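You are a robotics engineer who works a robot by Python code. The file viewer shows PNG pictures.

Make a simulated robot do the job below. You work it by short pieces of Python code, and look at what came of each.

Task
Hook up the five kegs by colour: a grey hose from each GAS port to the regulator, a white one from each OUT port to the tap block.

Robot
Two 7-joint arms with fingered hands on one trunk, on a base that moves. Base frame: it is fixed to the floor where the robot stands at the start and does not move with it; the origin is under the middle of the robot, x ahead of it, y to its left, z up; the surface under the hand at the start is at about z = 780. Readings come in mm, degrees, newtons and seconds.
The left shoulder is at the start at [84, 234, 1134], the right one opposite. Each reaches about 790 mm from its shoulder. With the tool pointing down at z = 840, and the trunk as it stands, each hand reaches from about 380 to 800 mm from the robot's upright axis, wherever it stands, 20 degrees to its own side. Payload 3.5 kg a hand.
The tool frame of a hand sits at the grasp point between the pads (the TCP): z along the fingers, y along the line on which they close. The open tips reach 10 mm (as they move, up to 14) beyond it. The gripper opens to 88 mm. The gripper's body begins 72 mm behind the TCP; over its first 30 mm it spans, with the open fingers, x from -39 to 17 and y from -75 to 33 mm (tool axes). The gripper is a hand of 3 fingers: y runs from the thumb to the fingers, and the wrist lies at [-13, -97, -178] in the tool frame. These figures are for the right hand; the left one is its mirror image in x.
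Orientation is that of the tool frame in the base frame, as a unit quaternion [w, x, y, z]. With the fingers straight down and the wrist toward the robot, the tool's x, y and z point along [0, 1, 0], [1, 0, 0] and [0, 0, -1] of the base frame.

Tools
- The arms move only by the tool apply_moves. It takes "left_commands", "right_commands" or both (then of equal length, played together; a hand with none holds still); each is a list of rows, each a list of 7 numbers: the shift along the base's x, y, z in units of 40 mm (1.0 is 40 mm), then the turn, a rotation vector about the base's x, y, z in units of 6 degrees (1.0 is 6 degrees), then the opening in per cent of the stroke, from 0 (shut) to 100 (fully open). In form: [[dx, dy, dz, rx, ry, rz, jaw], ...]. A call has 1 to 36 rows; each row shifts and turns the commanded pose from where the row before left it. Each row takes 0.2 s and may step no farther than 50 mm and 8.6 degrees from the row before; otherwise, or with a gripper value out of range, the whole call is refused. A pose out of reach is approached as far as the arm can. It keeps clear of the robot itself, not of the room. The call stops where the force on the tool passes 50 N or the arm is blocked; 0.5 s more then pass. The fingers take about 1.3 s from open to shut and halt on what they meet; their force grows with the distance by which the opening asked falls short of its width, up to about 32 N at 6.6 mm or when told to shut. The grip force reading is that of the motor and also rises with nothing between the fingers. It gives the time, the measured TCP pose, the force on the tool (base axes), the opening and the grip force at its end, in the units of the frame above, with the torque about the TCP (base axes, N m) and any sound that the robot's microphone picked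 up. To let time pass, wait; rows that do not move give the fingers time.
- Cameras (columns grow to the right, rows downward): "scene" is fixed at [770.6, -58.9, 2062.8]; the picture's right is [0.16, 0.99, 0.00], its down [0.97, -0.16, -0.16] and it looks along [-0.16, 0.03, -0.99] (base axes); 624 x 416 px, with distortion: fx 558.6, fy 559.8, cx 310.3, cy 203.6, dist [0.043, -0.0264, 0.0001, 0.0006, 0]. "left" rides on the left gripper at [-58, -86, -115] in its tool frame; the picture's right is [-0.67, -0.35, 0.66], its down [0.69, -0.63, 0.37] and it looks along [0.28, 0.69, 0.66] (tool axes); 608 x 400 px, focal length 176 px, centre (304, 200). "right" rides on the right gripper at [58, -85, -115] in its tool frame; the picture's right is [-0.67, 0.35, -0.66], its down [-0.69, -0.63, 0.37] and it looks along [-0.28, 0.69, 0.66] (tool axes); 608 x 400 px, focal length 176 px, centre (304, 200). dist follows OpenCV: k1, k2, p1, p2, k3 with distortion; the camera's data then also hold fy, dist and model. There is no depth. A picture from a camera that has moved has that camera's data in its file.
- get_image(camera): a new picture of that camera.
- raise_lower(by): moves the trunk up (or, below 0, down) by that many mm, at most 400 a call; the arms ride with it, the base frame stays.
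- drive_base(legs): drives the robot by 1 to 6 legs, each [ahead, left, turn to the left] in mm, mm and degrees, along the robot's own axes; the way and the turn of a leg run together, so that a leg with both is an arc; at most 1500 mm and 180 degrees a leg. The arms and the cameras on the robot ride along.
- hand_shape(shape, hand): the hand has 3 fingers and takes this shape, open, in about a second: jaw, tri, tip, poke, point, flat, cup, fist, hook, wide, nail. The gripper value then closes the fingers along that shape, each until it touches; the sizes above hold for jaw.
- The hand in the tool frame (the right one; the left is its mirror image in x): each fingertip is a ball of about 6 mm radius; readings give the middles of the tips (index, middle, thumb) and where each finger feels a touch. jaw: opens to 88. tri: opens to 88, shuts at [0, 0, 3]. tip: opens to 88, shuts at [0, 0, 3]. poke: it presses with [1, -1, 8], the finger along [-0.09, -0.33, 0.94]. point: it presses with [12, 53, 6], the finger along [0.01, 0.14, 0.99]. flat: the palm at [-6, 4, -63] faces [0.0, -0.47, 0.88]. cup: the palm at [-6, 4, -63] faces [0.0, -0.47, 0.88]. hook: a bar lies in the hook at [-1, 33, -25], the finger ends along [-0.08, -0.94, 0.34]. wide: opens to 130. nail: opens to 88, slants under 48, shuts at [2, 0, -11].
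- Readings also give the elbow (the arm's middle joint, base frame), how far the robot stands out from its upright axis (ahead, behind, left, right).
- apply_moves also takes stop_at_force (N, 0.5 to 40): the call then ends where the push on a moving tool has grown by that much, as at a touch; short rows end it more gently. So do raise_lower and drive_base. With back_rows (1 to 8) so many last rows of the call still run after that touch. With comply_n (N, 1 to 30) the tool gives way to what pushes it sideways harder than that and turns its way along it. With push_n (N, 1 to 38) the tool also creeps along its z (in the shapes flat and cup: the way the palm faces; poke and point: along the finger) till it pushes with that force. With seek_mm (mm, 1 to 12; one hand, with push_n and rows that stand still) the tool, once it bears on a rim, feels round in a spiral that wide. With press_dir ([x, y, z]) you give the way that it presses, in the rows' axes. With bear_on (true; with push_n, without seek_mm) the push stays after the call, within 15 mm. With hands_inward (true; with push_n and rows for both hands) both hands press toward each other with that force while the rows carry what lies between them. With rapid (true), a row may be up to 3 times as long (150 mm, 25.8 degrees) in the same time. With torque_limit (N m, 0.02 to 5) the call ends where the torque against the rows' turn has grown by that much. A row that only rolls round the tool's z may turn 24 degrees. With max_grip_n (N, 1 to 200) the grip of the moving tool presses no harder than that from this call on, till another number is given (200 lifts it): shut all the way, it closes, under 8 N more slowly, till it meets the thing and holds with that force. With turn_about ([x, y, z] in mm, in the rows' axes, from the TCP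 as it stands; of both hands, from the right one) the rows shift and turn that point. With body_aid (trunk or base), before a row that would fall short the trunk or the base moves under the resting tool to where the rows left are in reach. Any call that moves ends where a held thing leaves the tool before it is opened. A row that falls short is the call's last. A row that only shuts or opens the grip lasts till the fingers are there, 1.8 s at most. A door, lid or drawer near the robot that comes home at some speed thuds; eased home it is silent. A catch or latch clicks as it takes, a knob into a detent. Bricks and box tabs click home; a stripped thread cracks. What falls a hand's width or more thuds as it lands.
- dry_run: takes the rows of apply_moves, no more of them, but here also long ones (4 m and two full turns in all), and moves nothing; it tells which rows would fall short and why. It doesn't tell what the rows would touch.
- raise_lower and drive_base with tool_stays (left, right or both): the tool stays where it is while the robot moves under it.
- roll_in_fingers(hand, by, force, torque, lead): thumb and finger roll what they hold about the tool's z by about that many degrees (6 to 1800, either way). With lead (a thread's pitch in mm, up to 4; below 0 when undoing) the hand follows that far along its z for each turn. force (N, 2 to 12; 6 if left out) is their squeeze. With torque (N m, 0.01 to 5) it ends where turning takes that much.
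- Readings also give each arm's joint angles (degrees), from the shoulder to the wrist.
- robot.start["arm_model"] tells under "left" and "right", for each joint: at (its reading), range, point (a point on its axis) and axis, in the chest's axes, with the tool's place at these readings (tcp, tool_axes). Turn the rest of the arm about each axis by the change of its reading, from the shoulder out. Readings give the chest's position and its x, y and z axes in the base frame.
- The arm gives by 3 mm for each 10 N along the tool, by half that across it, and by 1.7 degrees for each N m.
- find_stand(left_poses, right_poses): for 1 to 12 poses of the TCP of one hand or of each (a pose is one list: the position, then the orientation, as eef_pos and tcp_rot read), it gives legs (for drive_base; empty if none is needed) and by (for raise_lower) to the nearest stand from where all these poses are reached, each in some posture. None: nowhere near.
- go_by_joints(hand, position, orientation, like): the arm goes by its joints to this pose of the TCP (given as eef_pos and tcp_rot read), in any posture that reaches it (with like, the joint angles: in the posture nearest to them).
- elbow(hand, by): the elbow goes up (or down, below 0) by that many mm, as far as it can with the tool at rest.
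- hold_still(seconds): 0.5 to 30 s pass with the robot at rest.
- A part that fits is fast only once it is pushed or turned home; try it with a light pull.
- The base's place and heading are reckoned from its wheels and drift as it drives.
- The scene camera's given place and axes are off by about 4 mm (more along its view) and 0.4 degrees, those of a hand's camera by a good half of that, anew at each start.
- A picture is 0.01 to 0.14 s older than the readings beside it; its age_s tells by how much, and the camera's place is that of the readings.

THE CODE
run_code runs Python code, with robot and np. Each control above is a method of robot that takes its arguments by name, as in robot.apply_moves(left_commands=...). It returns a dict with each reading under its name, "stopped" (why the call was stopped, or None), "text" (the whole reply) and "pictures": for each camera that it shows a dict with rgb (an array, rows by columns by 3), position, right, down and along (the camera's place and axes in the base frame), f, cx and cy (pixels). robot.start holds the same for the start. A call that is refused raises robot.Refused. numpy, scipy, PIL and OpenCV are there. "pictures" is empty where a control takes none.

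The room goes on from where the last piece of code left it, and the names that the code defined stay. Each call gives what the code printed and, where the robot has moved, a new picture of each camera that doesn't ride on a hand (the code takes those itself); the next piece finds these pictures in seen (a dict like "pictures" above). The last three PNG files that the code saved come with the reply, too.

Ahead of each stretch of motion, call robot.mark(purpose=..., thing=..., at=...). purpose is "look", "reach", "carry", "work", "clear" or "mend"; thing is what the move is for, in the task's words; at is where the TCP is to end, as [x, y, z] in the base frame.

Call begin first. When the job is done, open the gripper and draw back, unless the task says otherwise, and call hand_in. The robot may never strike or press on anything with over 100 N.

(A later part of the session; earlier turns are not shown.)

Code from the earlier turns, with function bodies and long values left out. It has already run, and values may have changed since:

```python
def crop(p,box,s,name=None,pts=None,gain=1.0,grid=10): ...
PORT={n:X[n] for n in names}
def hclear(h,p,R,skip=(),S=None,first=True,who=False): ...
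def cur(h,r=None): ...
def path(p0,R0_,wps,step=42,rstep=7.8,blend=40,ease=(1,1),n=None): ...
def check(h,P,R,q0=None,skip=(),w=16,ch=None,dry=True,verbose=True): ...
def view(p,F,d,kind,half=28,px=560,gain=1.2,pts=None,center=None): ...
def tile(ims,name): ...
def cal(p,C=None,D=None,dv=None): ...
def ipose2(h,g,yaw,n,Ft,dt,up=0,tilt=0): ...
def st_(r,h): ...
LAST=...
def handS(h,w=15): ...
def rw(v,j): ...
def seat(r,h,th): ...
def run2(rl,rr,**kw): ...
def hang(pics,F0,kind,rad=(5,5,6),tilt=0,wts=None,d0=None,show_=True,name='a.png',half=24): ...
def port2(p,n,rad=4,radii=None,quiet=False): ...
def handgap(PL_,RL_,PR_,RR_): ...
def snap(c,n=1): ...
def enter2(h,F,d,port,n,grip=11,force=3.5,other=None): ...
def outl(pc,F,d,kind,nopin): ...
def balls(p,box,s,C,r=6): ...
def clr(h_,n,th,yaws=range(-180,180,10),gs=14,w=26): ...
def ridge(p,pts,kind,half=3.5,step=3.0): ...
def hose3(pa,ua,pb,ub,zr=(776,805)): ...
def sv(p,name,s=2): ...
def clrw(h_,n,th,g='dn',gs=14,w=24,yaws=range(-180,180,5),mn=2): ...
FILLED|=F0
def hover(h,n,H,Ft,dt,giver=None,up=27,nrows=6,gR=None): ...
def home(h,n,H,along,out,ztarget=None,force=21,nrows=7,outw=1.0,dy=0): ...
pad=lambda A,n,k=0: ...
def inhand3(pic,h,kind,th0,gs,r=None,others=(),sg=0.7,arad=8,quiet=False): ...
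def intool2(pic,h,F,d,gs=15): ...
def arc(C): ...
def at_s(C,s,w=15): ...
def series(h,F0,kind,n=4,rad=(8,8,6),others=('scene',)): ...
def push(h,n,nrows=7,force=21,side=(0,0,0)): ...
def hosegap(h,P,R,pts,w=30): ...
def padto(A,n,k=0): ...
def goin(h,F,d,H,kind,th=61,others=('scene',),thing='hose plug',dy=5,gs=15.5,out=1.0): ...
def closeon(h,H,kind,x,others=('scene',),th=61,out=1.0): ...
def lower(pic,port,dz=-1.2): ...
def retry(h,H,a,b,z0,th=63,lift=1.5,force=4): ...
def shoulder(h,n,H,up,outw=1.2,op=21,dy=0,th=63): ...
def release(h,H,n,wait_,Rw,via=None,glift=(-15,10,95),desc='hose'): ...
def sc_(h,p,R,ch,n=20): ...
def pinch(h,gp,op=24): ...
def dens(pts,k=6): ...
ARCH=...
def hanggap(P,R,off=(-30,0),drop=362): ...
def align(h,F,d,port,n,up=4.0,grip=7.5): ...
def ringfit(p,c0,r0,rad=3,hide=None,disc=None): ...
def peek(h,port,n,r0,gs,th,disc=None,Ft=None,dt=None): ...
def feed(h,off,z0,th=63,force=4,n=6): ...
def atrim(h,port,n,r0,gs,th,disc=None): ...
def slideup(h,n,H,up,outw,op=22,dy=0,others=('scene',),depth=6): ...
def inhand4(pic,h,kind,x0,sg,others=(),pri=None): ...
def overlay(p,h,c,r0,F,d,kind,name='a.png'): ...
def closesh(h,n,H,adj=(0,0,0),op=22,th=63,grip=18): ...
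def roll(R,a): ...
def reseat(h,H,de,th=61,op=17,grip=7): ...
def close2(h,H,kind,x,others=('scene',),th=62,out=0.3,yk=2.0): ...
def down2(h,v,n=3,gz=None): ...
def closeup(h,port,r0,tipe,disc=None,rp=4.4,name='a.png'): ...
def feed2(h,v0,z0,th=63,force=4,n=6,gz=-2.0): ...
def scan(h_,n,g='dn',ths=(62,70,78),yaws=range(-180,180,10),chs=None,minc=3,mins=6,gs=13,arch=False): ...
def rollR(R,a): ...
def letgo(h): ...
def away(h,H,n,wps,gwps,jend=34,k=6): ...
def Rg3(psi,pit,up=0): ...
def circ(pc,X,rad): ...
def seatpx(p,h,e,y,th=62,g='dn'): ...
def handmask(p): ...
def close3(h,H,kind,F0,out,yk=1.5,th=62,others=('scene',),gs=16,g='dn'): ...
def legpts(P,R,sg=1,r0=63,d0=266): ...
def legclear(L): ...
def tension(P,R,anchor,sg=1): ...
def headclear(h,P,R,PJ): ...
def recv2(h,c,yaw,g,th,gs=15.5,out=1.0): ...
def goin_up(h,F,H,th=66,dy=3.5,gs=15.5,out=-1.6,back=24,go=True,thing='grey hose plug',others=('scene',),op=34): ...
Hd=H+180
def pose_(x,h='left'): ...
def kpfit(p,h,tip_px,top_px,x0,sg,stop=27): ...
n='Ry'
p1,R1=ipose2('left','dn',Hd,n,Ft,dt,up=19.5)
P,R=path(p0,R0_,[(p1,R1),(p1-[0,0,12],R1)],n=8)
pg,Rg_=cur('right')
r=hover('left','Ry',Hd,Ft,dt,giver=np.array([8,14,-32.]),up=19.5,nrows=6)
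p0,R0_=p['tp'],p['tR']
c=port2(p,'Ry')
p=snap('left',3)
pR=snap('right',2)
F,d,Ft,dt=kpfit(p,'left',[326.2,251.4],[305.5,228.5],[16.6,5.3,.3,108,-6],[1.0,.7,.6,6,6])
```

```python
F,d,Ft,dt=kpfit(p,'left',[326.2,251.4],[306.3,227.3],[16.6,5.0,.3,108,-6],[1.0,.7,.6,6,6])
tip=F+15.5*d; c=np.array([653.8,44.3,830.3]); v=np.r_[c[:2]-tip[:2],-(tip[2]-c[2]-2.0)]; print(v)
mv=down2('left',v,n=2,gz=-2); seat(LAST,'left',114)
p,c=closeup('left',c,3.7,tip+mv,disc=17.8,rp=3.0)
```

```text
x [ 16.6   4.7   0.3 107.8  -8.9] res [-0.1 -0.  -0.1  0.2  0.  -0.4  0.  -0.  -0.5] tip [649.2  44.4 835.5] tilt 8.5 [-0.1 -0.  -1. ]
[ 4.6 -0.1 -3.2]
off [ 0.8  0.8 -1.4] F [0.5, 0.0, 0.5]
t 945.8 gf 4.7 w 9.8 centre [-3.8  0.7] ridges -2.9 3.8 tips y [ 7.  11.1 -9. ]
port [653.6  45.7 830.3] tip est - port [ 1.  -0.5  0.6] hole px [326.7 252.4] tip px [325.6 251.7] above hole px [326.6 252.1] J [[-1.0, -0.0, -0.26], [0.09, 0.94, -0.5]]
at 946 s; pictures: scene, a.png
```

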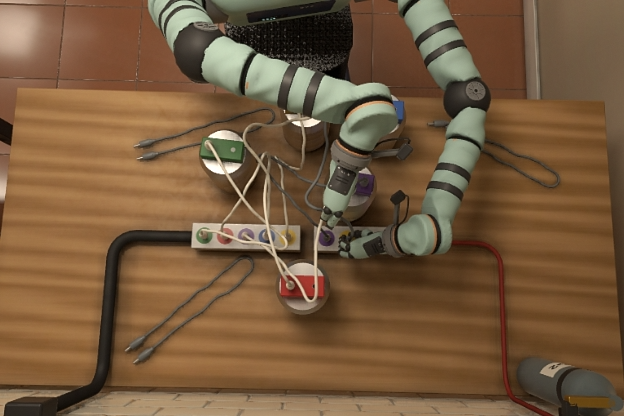

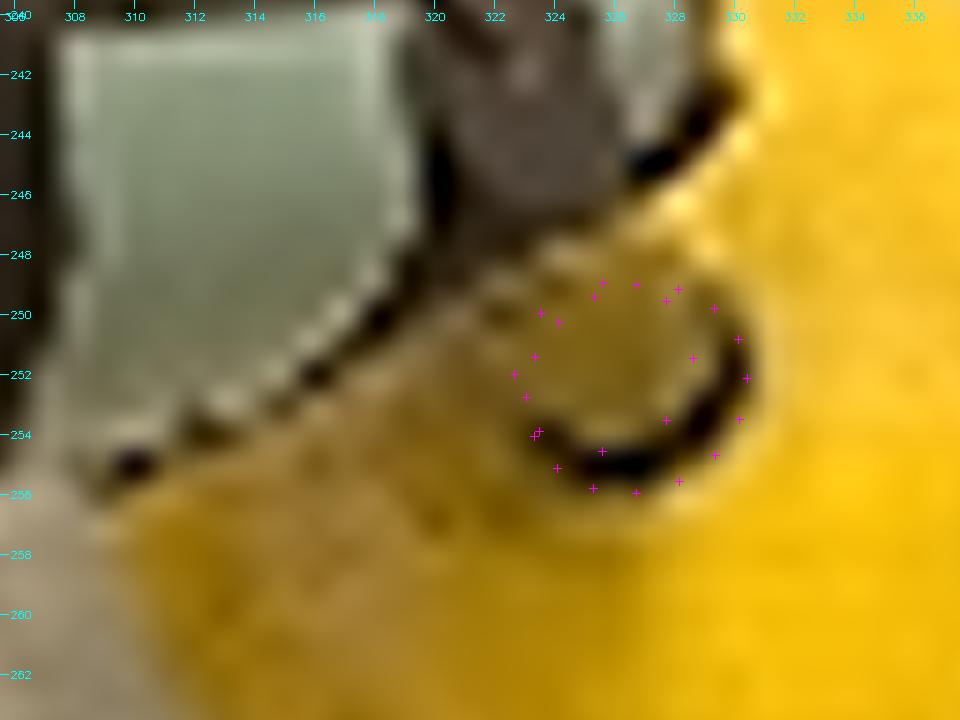

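```python
robot.mark(purpose='work',thing='feed the grey plug into the yellow regulator port',at=[float(v) for v in cur('left')[0]-[0,0,10]])
z0=cur('left')[0][2]-0.8
dep,p=feed2('left',(-0.5,0.6),z0,th=114,n=5,gz=-1.6)
print(LAST['left_fingertips'])
```

```text
t 947.1 stopped in row 4 (left hand): the force on the tool changed by as much as was asked; the commanded pose now lies on the row's line, as far along as the tool got pos [655.5, 45.4, 862.5] F [-0.3, 0.4, 0.3] w 8.9 gf 7.4 touch [[-2.2, 5.2, 0.5], [6.5, 7.9, 4.7], [0.9, -6.2, 2.2]] 
depth 2.1
t 947.1 gf 7.4 w 8.9 centre [-3.4  0.4] ridges -3.5 3.7 tips y [  7.2  10.7 -10.1]
[[-5.5, 7.2, 2.4], [9.3, 10.7, 3.5], [0.5, -10.1, 1.6]]
at 947 s; pictures: scene, a.png
```

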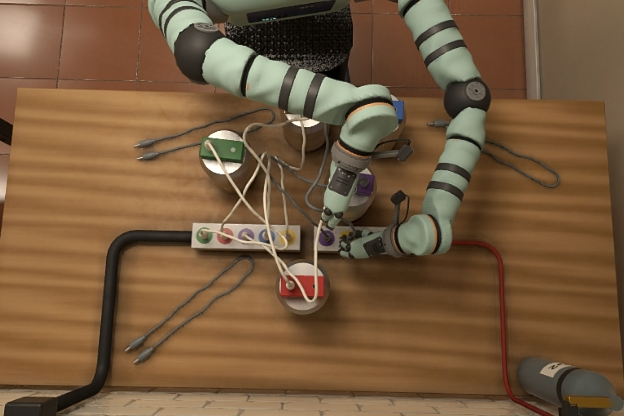

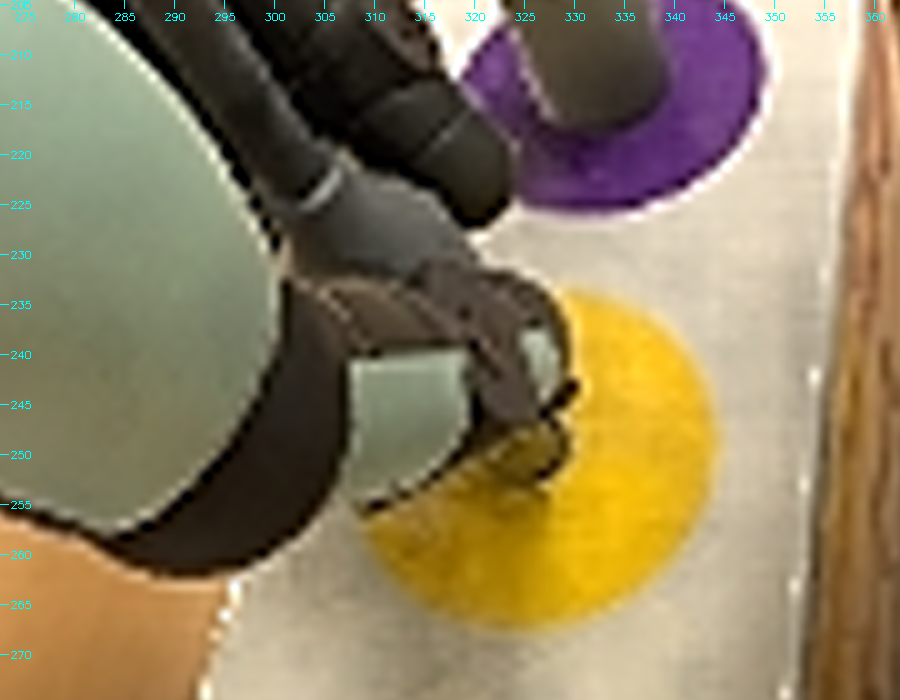

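```python
tipn=cur('left')[0]+cur('left')[1]@(Ft+15.5*dt)
p,c=closeup('left',c,3.7,tipn,disc=17.8,rp=3.0,name='b.png'); crop(p,(308,238,340,262),30,'a.png',gain=2.0,grid=2); print(LAST['text'][:600])
```

```text
port [653.3  46.3 830.3] tip est - port [ 0.8 -0.2 -2.9] hole px [325.6 249.8] tip px [325.6 251.2] above hole px [326.4 251.3] J [[-1.0, -0.01, -0.26], [0.09, 0.94, -0.52]]
t: 947.1
left_eef_pos: [655.5, 45.4, 862.5]
left_tcp_rot: [0.095, 0.952, 0.203, -0.206]
left_force: [-0.3, 0.4, 0.3]
left_ft_torque: [0.0, -0.04, 0.01]
left_grip_width: 8.9
left_grip_force: 7.4
left_shape: jaw
left_fingertips: [[-5.5, 7.2, 2.4], [9.3, 10.7, 3.5], [0.5, -10.1, 1.6]]
left_touch: [[-2.2, 5.2, 0.5], [6.5, 7.9, 4.7], [0.9, -6.2, 2.2]]
left_joint angles: [101.1, 42.9, -64.8, 55.1, -75.7, 82.8, 126.1]
left_elbow: [430.1, 318.2, 993.5]
right_eef_pos: [637.5, 2.9, 1104.0]
right_tcp_rot: [0.138, 0.875, 0.458, 0.073]
right_force: [0.2, 0.0, -0.3]
right_ft_torque: [-0.04, -0.01, 0.0]
righ
at 947 s; pictures: b.png, a.png
```

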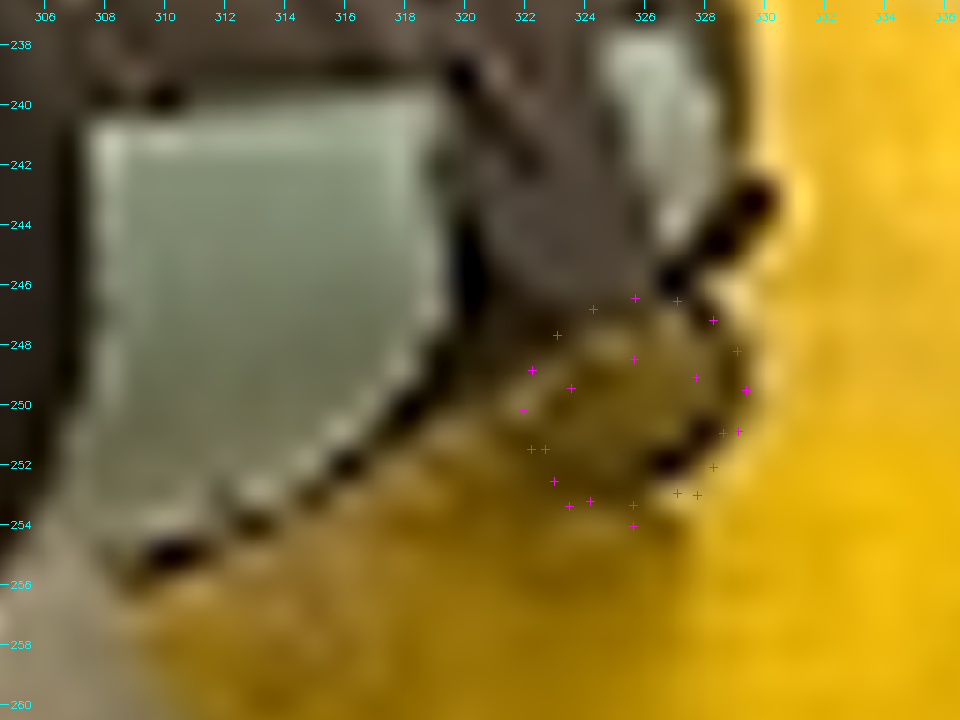

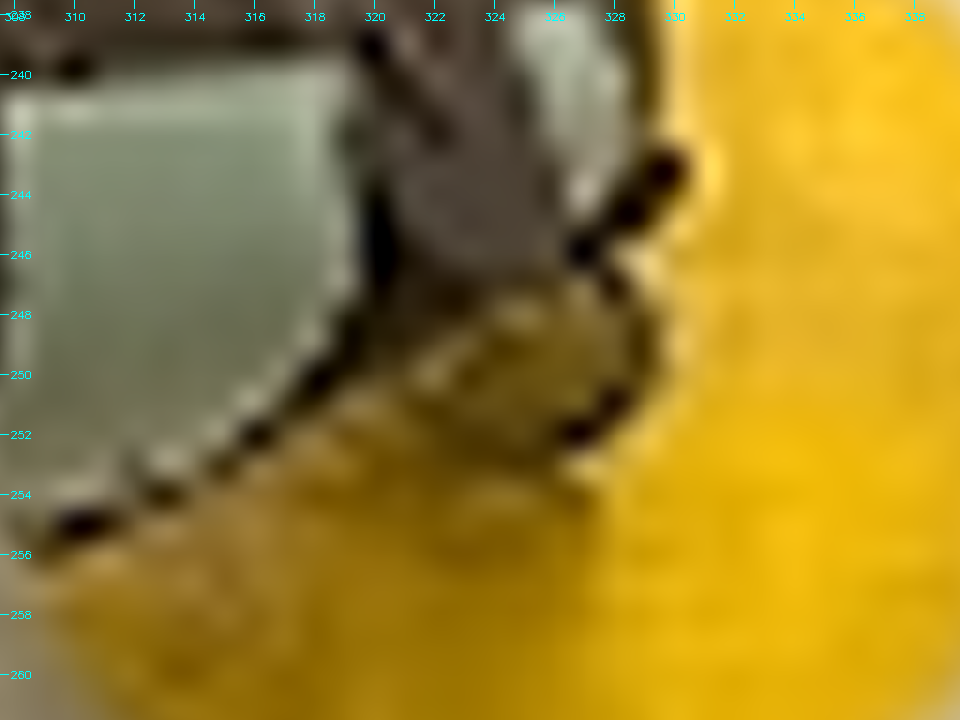

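```python
a=[rw([-0.9,-0.1,-0.4],0),rw([-0.2,0,-1.5],0),rw([-0.2,0,-2],0),rw([-0.2,0,-2],0),rw([0,0,-2],0)]; g=[rw([0,0,-0.8],0)]*5
z1=cur('left')[0][2]; r=run2(a,g,stop_at_force=4); st_(r,'left'); print('went',z1-r['left_eef_pos'][2]); seat(r,'left',114)
p=snap('left',3); crop(p,(308,238,340,262),30,'a.png',gain=2.0,grid=2); crop(p,(273,195,363,275),10,'b.png',gain=2.0,grid=5);
```

```text
t 948.4 stopped in row 4 (left hand): the force on the tool changed by as much as was asked; the commanded pose now lies on the row's line, as far along as the tool got pos [653.7, 44.9, 861.0] F [-1.4, -0.5, 0.4] w 9.2 gf 7.6 touch [[-1.3, 5.9, -0.1], [7.2, 7.2, 4.2], [2.1, -5.9, 1.8]] 
went 1.5
t 948.4 gf 7.6 w 9.2 centre [-3.8  0.5] ridges -3.9 3.8 tips y [  7.2  11.2 -10.1]
at 948 s; pictures: scene, a.png, b.png
```

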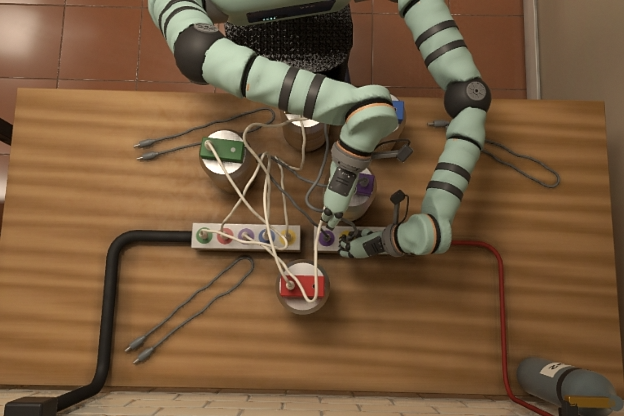

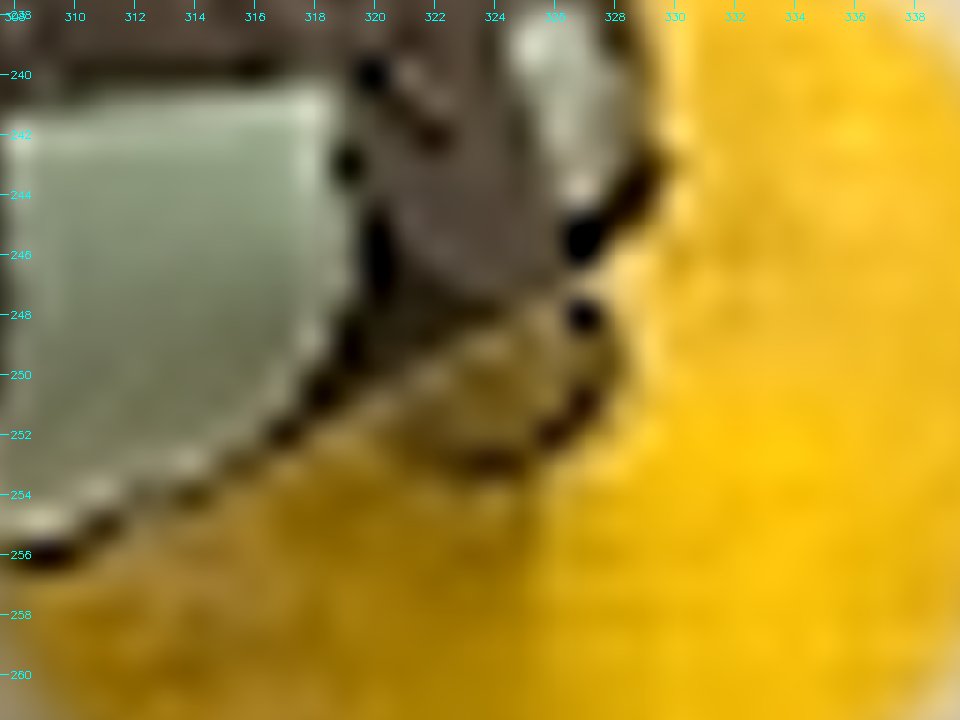

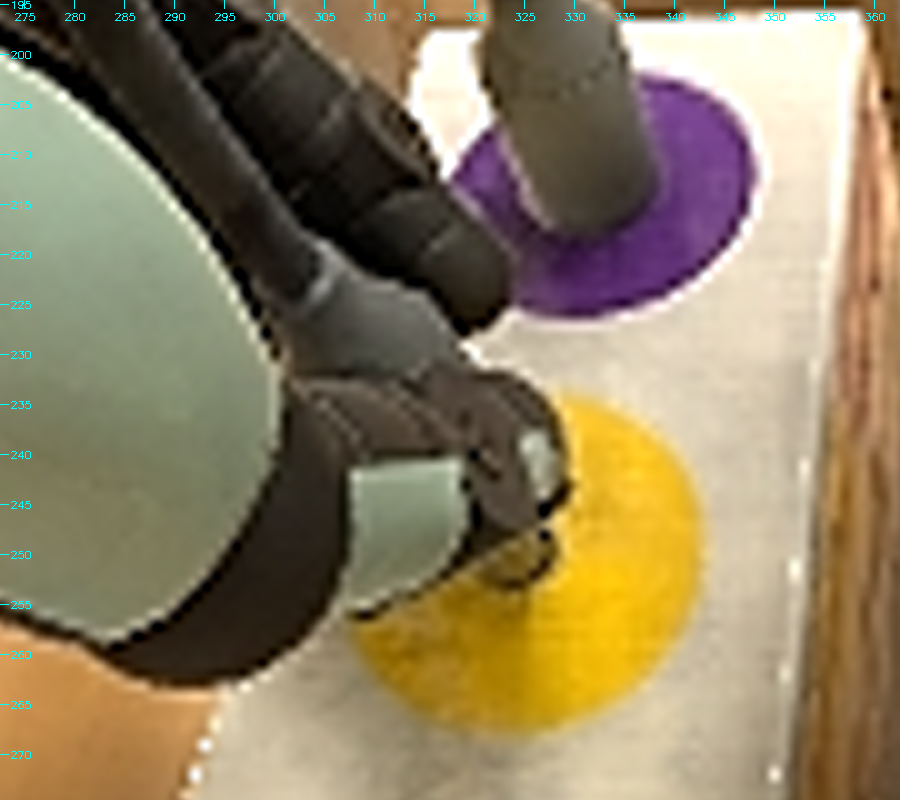

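```python
p0,R0_=cur('left'); c2,s=ringfit(p,c,3.7,disc=17.8,rad=1.5); print(c2)
e=np.array([np.sin(np.radians(110)),0,np.cos(np.radians(110))]); g_=p0+R0_@(np.array([0,.5,3])+4.8*e); print('grip point',g_.round(1),'rel port',(g_-c2).round(1))
pR=snap('right',3); d=(c2-g_); d/=np.linalg.norm(d); F=g_+16.6*d
tile([view(p,F,d,'G',half=24,gain=1.8,px=800),view(pR,F,d,'G',half=24,gain=1.8,px=800)],'a.png')
```

```text
[652.8  45.7 830.3]
grip point [657.2  45.7 857.9] rel port [ 4.4 -0.  27.6]
at 948 s; pictures: a.png
```

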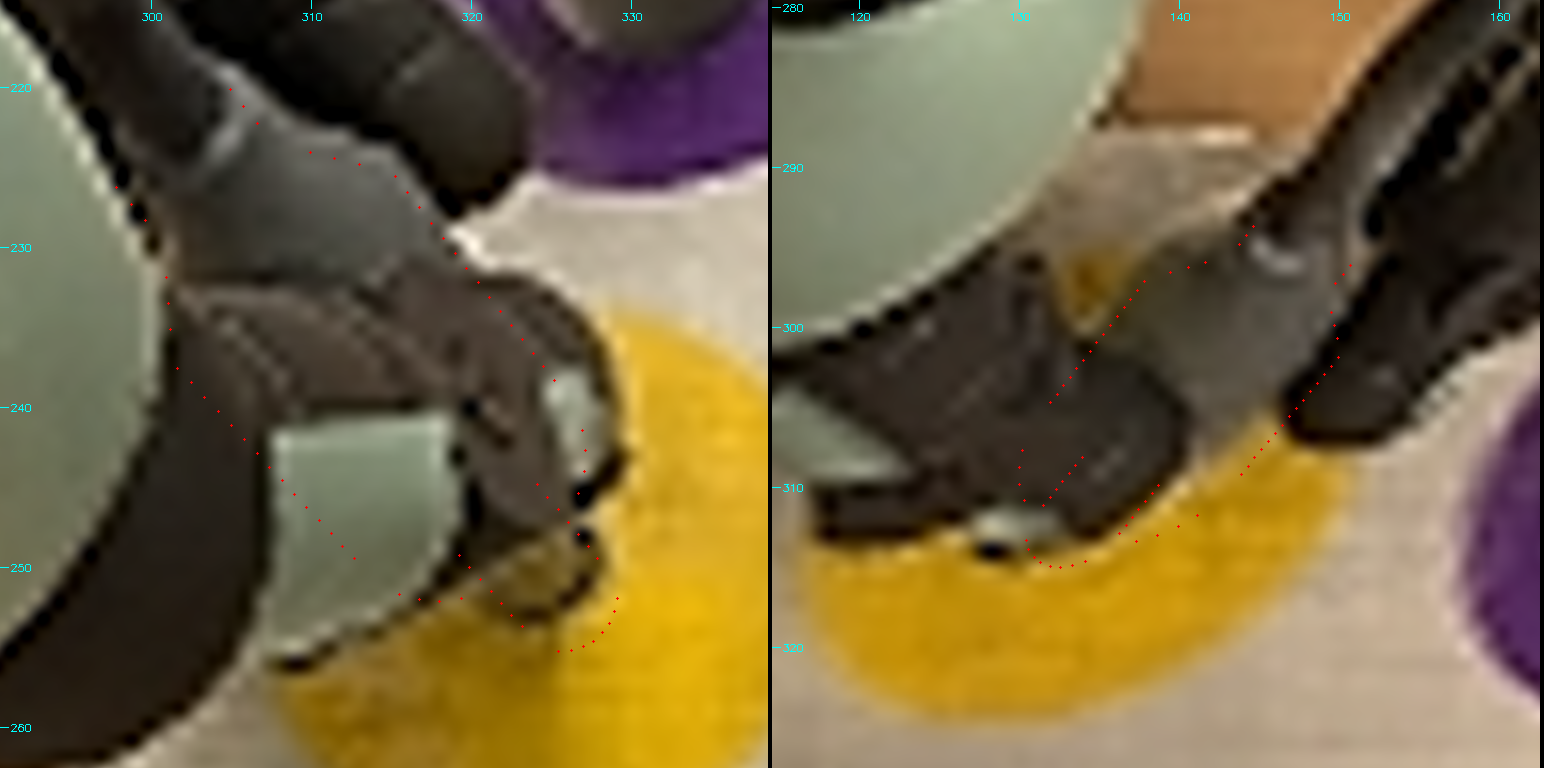

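```python
a=[rw([-1.3,0,-0.8],0)]*3+[rw([0,0,-1.8],0)]*3; g=[rw([0,0,-0.3],0)]*6
z1=cur('left')[0][2]; r=run2(a,g,stop_at_force=5); st_(r,'left'); print('went',z1-r['left_eef_pos'][2]); s_=seat(r,'left',114)
p=snap('left',3); p0,R0_=cur('left'); c2,s=ringfit(p,c,3.7,disc=17.8,rad=1.5); print(c2)
if s_ is not None:
    g_=p0+R0_@(np.array([0,s_[1],3])+(1.0-s_[0])*e); print('grip point',g_.round(1),'rel port',(g_-c2).round(1))
crop(p,(308,238,340,262),30,'a.png',gain=2.0,grid=2); crop(p,(273,195,363,275),10,'b.png',gain=2.0,grid=5);
```

```text
t 950.1 None pos [652.0, 45.0, 857.0] F [0.1, -0.8, 5.0] w 9.1 gf 6.9 touch [[-1.6, 6.4, -1.4], [8.3, 7.5, 2.8], [1.6, -6.1, 2.0]] 
went 4.0
t 950.1 gf 6.9 w 9.1 centre [-4.2  0.4] ridges -3.5 4.1 tips y [  5.5  10.8 -10.1]
[653.6  45.4 830.3]
grip point [655.8  46.  853.8] rel port [ 2.2  0.6 23.5]
at 950 s; pictures: scene, a.png, b.png
```

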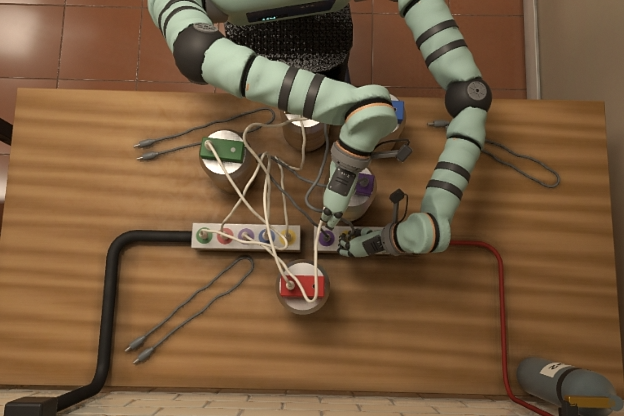

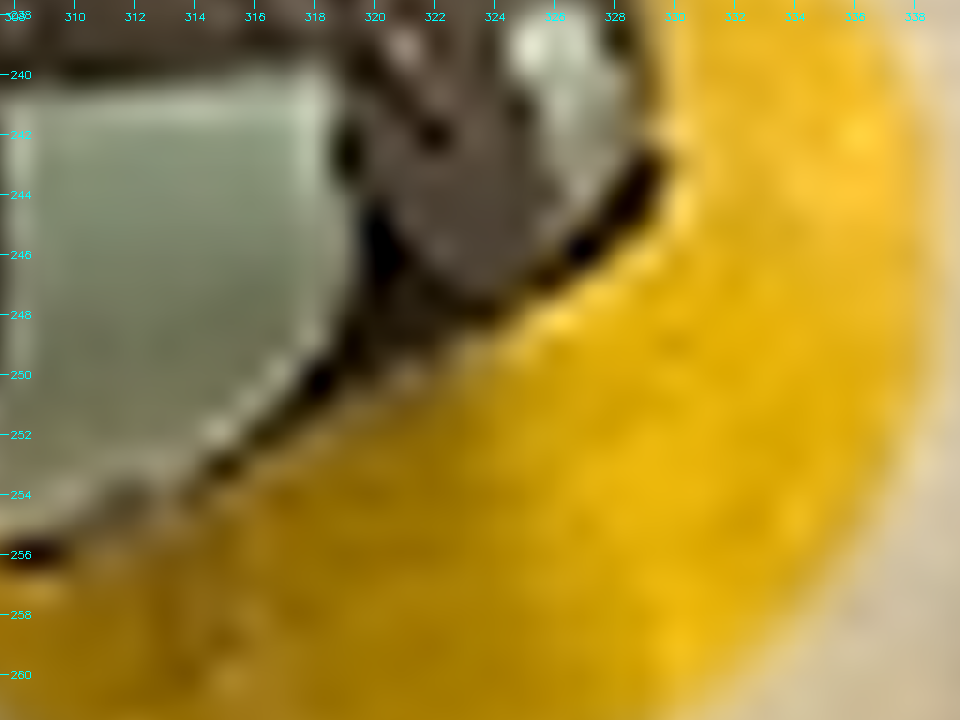

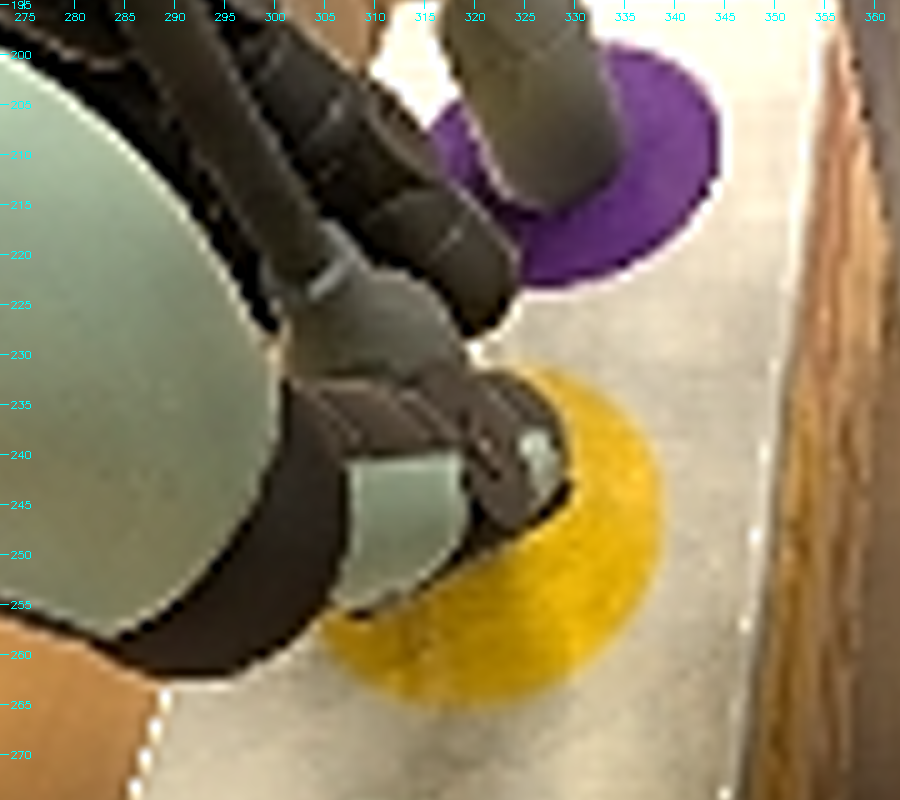

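```python
print(cur('right')[0])
p=slideup('left','Ry',Hd,14.0,2.0,op=22)
pics=[p,snap('right',2)]; F2,d2=hang(pics,np.r_[c2[:2],c2[2]+9],'G',rad=(2,2,3),tilt=5,wts=[1,.5]); intool2(p,'left',F2,d2,27)
tile([view(q,F2,d2,'G',half=24,gain=1.8,px=800) for q in pics],'a.png')
```

```text
[ 638.2    2.7 1099.1]
t 952.8 None pos [652.0, 46.8, 867.7] F [-0.1, 0.5, 0.3] w 17.1 gf 0.2 touch None 
front [654.5  45.9 839.5] d [0.01, -0.06, -1.0] scores [0.23, 0.34]
plug in tool: along 25.7 out 3.8 y -1.5 theta 114.9
at 953 s; pictures: scene, b.png, a.png
```

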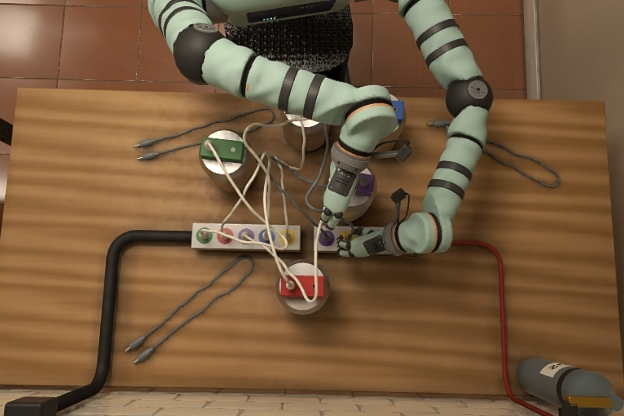

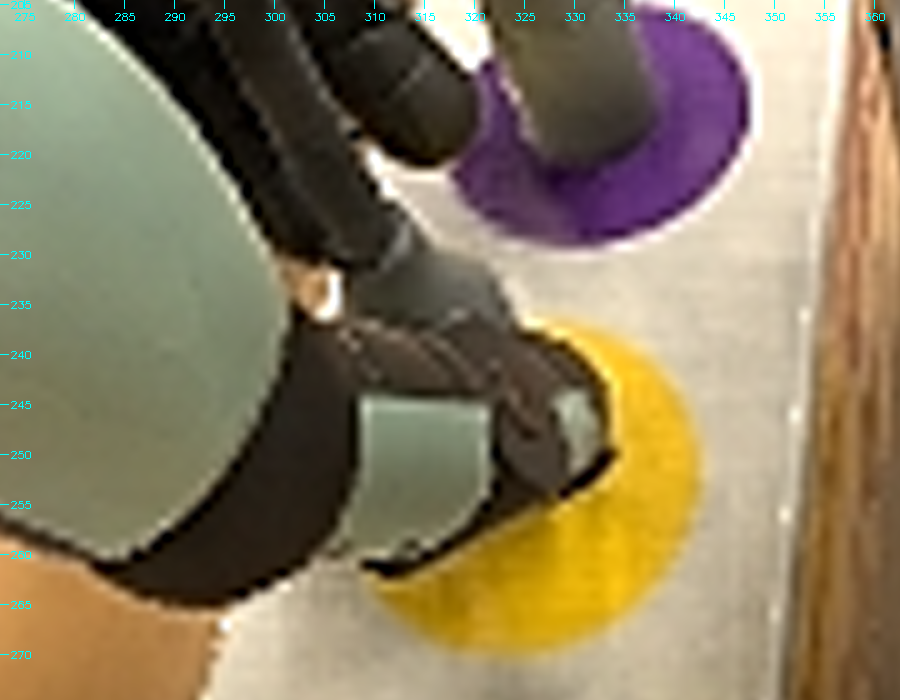

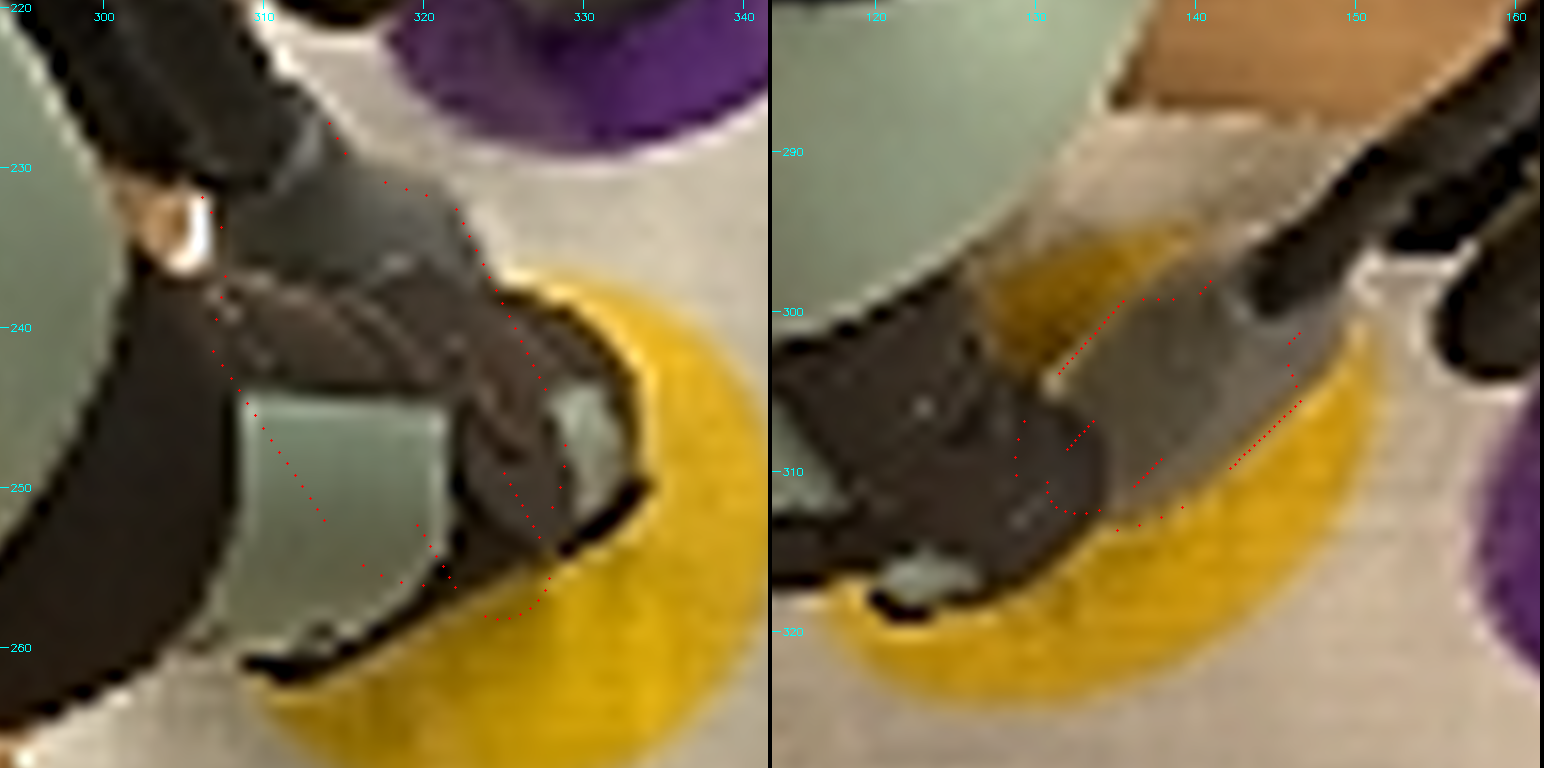

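```python
ok=closesh('left','Ry',Hd,(1.9,-0.5,3.0),op=22,th=112); print(ok,LAST['left_fingertips'])
```

```text
t 954.3 None pos [652.9, 46.9, 871.5] F [-0.2, -0.6, 0.9] w 2.0 gf 12.7 touch [[-0.8, 2.3, 1.9], [6.7, 6.5, 8.2], [0.2, -4.0, 3.2]] 
t 954.3 gf 12.7 w 2.0 centre [-6.2 -0.6] ridges -1.4 4.0 tips y [ 2.3  9.5 -6. ]
TCP over port 41.2
False [[-4.8, 2.3, 1.9], [9.8, 9.5, 4.1], [-0.9, -6.0, 2.9]]
at 954 s; pictures: scene, b.png
```

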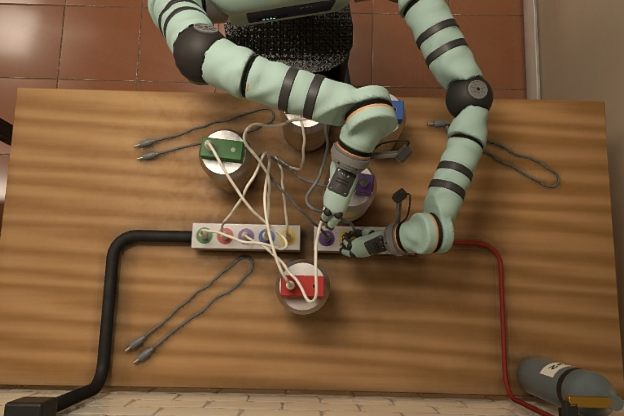

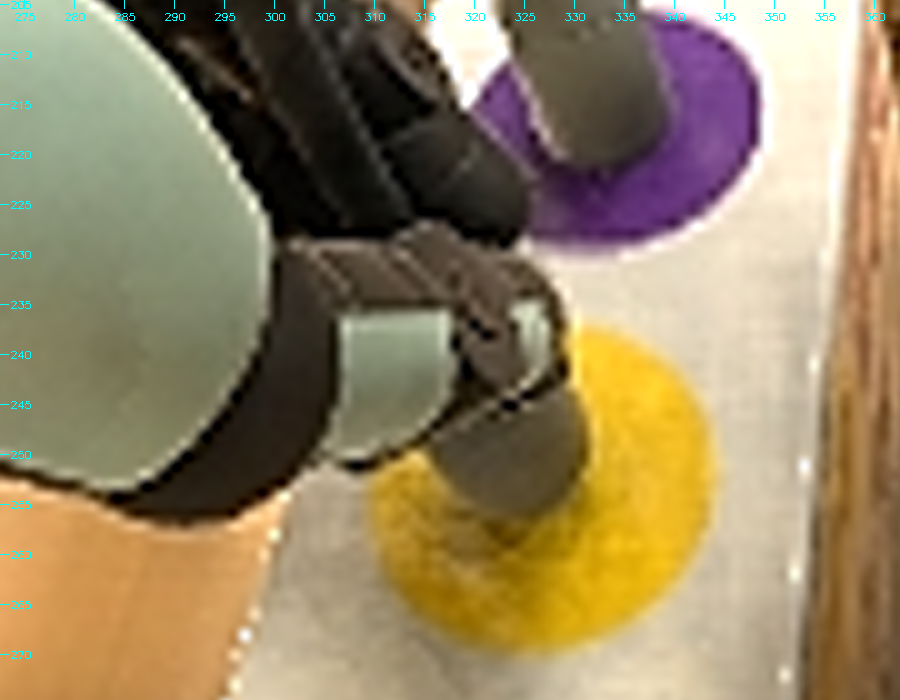

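```python
pics=[snap('left',3),snap('right',3)]; F2,d2=hang(pics,np.r_[c2[:2],c2[2]+9],'G',rad=(2,2,3),tilt=5,wts=[1,.7]); intool2(pics[0],'left',F2,d2,29)
tile([view(q,F2,d2,'G',half=24,gain=1.8,px=800) for q in pics],'a.png'); print(ringfit(pics[0],c2,3.7,disc=17.8,rad=1.5))
```

```text
front [652.7  47.7 844.2] d [0.05, -0.11, -0.99] scores [0.31, 0.27]
plug in tool: along 23.7 out 1.1 y -4.6 theta 115.8
(array([653. ,  45.6, 830.3]), np.float64(0.43642344562806085))
at 954 s; pictures: a.png
```

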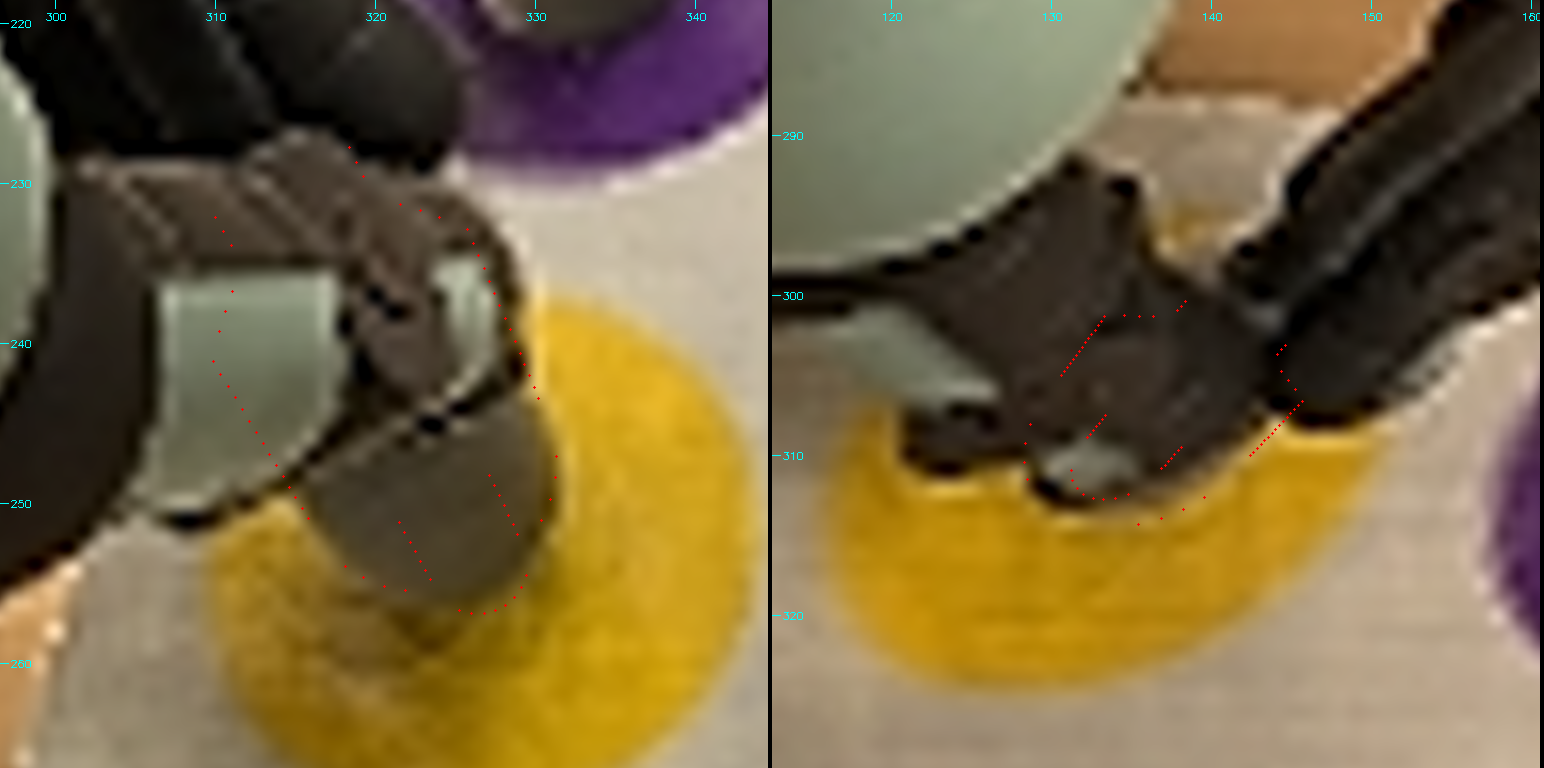

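```python
def push2(h,n,nrows=8,force=21,side=(0,0,0),gz=-1.0,th=63):
    z1=cur(h)[0][2]; s=np.array(side,float)/3; a=[rw(s+[0,0,-2.5],0)]*3+[rw([0,0,-2.5],0)]*(nrows-3); g=[rw([0,0,gz],0)]*nrows
    r=run2(*((g,a) if h=='right' else (a,g)),stop_at_force=force); st_(r,h); print('went %.1f'%(z1-r[h+'_eef_pos'][2]),'TCP over port %.1f'%(r[h+'_eef_pos'][2]-PORT[n][2]),r[h+'_fingertips'])
    p=snap(h,3); crop(p,(245,205,335,275) if h=='right' else (273,205,363,275),10,'b.png',gain=2.0,grid=5); return r
r=push2('left','Ry',9,21,(-1.5,-1,0),gz=-0.8)
```

```text
t 956.6 stopped in row 9 (left hand): the force on the tool changed by as much as was asked; the commanded pose now lies on the row's line, as far along as the tool got pos [651.5, 46.5, 864.0] F [-0.6, 2.1, 4.5] w 0.4 gf 17.5 touch [None, [10.6, 8.3, 7.7], [-2.1, -0.7, 1.9]] snap
went 7.5 TCP over port 33.7 [[-7.0, -0.7, 2.2], [10.8, 10.1, 4.3], [-2.7, -3.7, 1.6]]
at 957 s; pictures: scene, b.png
```

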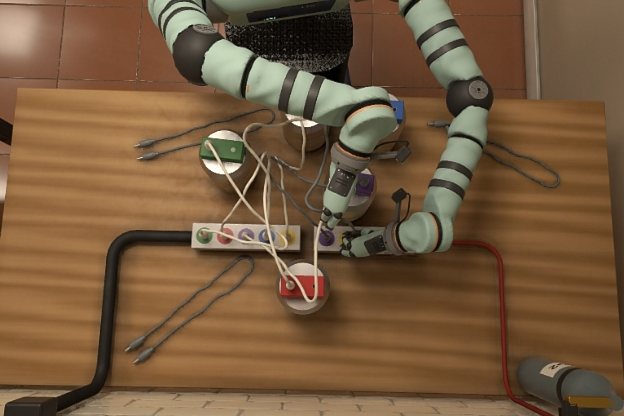

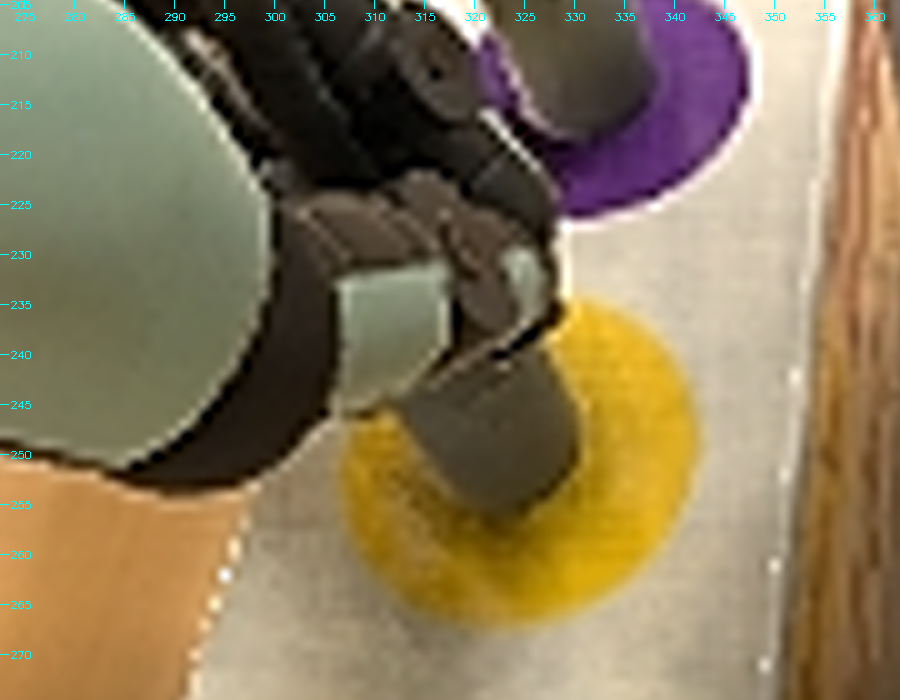

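```python
FILLED.add('Ry')
```

```text
at 957 s; pictures: none, as the robot has not moved
```

```python
pS=snap('scene',4); crop(pS,(115,245,275,375),7,'a.png',gain=1.3); crop(pS,(125,95,290,175),7,'b.png',gain=1.3)
for k,v in ARCH.items(): print(k,np.array(v)[::max(1,len(v)//12)].round().astype(int).tolist())
```

```text
W1 [[415, 128, 993], [415, 124, 1014], [418, 119, 1039], [424, 104, 1065], [432, 71, 1080], [442, 23, 1088], [450, -38, 1092], [461, -95, 1095], [479, -118, 1083], [505, -110, 1055], [539, -103, 1016], [584, -112, 959], [614, -123, 902]]
W5 [[550, 40, 1000], [559, 33, 1046], [578, 16, 1073], [610, -2, 1086], [643, -17, 1088], [680, -30, 1084], [726, -40, 1080], [765, -53, 1066], [755, -68, 1038], [711, -99, 1008], [663, -128, 971], [634, -153, 907]]
G5 [[565, 84, 1000], [565, 63, 1058], [557, 5, 1054], [543, -16, 1031], [525, -29, 998], [503, -45, 967], [479, -70, 957], [470, -83, 956], [463, -85, 961], [486, -82, 977], [520, -69, 994], [570, -45, 982], [619, -19, 938]]
W3 [[604, -220, 870], [593, -215, 926], [586, -192, 975], [568, -160, 1019], [531, -128, 1035], [498, -104, 1033], [493, -104, 1021], [534, -110, 1023], [591, -112, 1039], [652, -110, 1050], [716, -99, 1046], [736, -93, 1024]]
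W4 [[444, -202, 1010], [455, -197, 1038], [482, -187, 1052], [522, -170, 1050], [570, -148, 1032], [613, -119, 1002], [641, -97, 992], [660, -90, 998], [666, -103, 1013], [650, -148, 1023], [624, -199, 1000], [607, -236, 957], [599, -257, 908], [596, -265, 870]]
at 957 s; pictures: a.png, b.png
```

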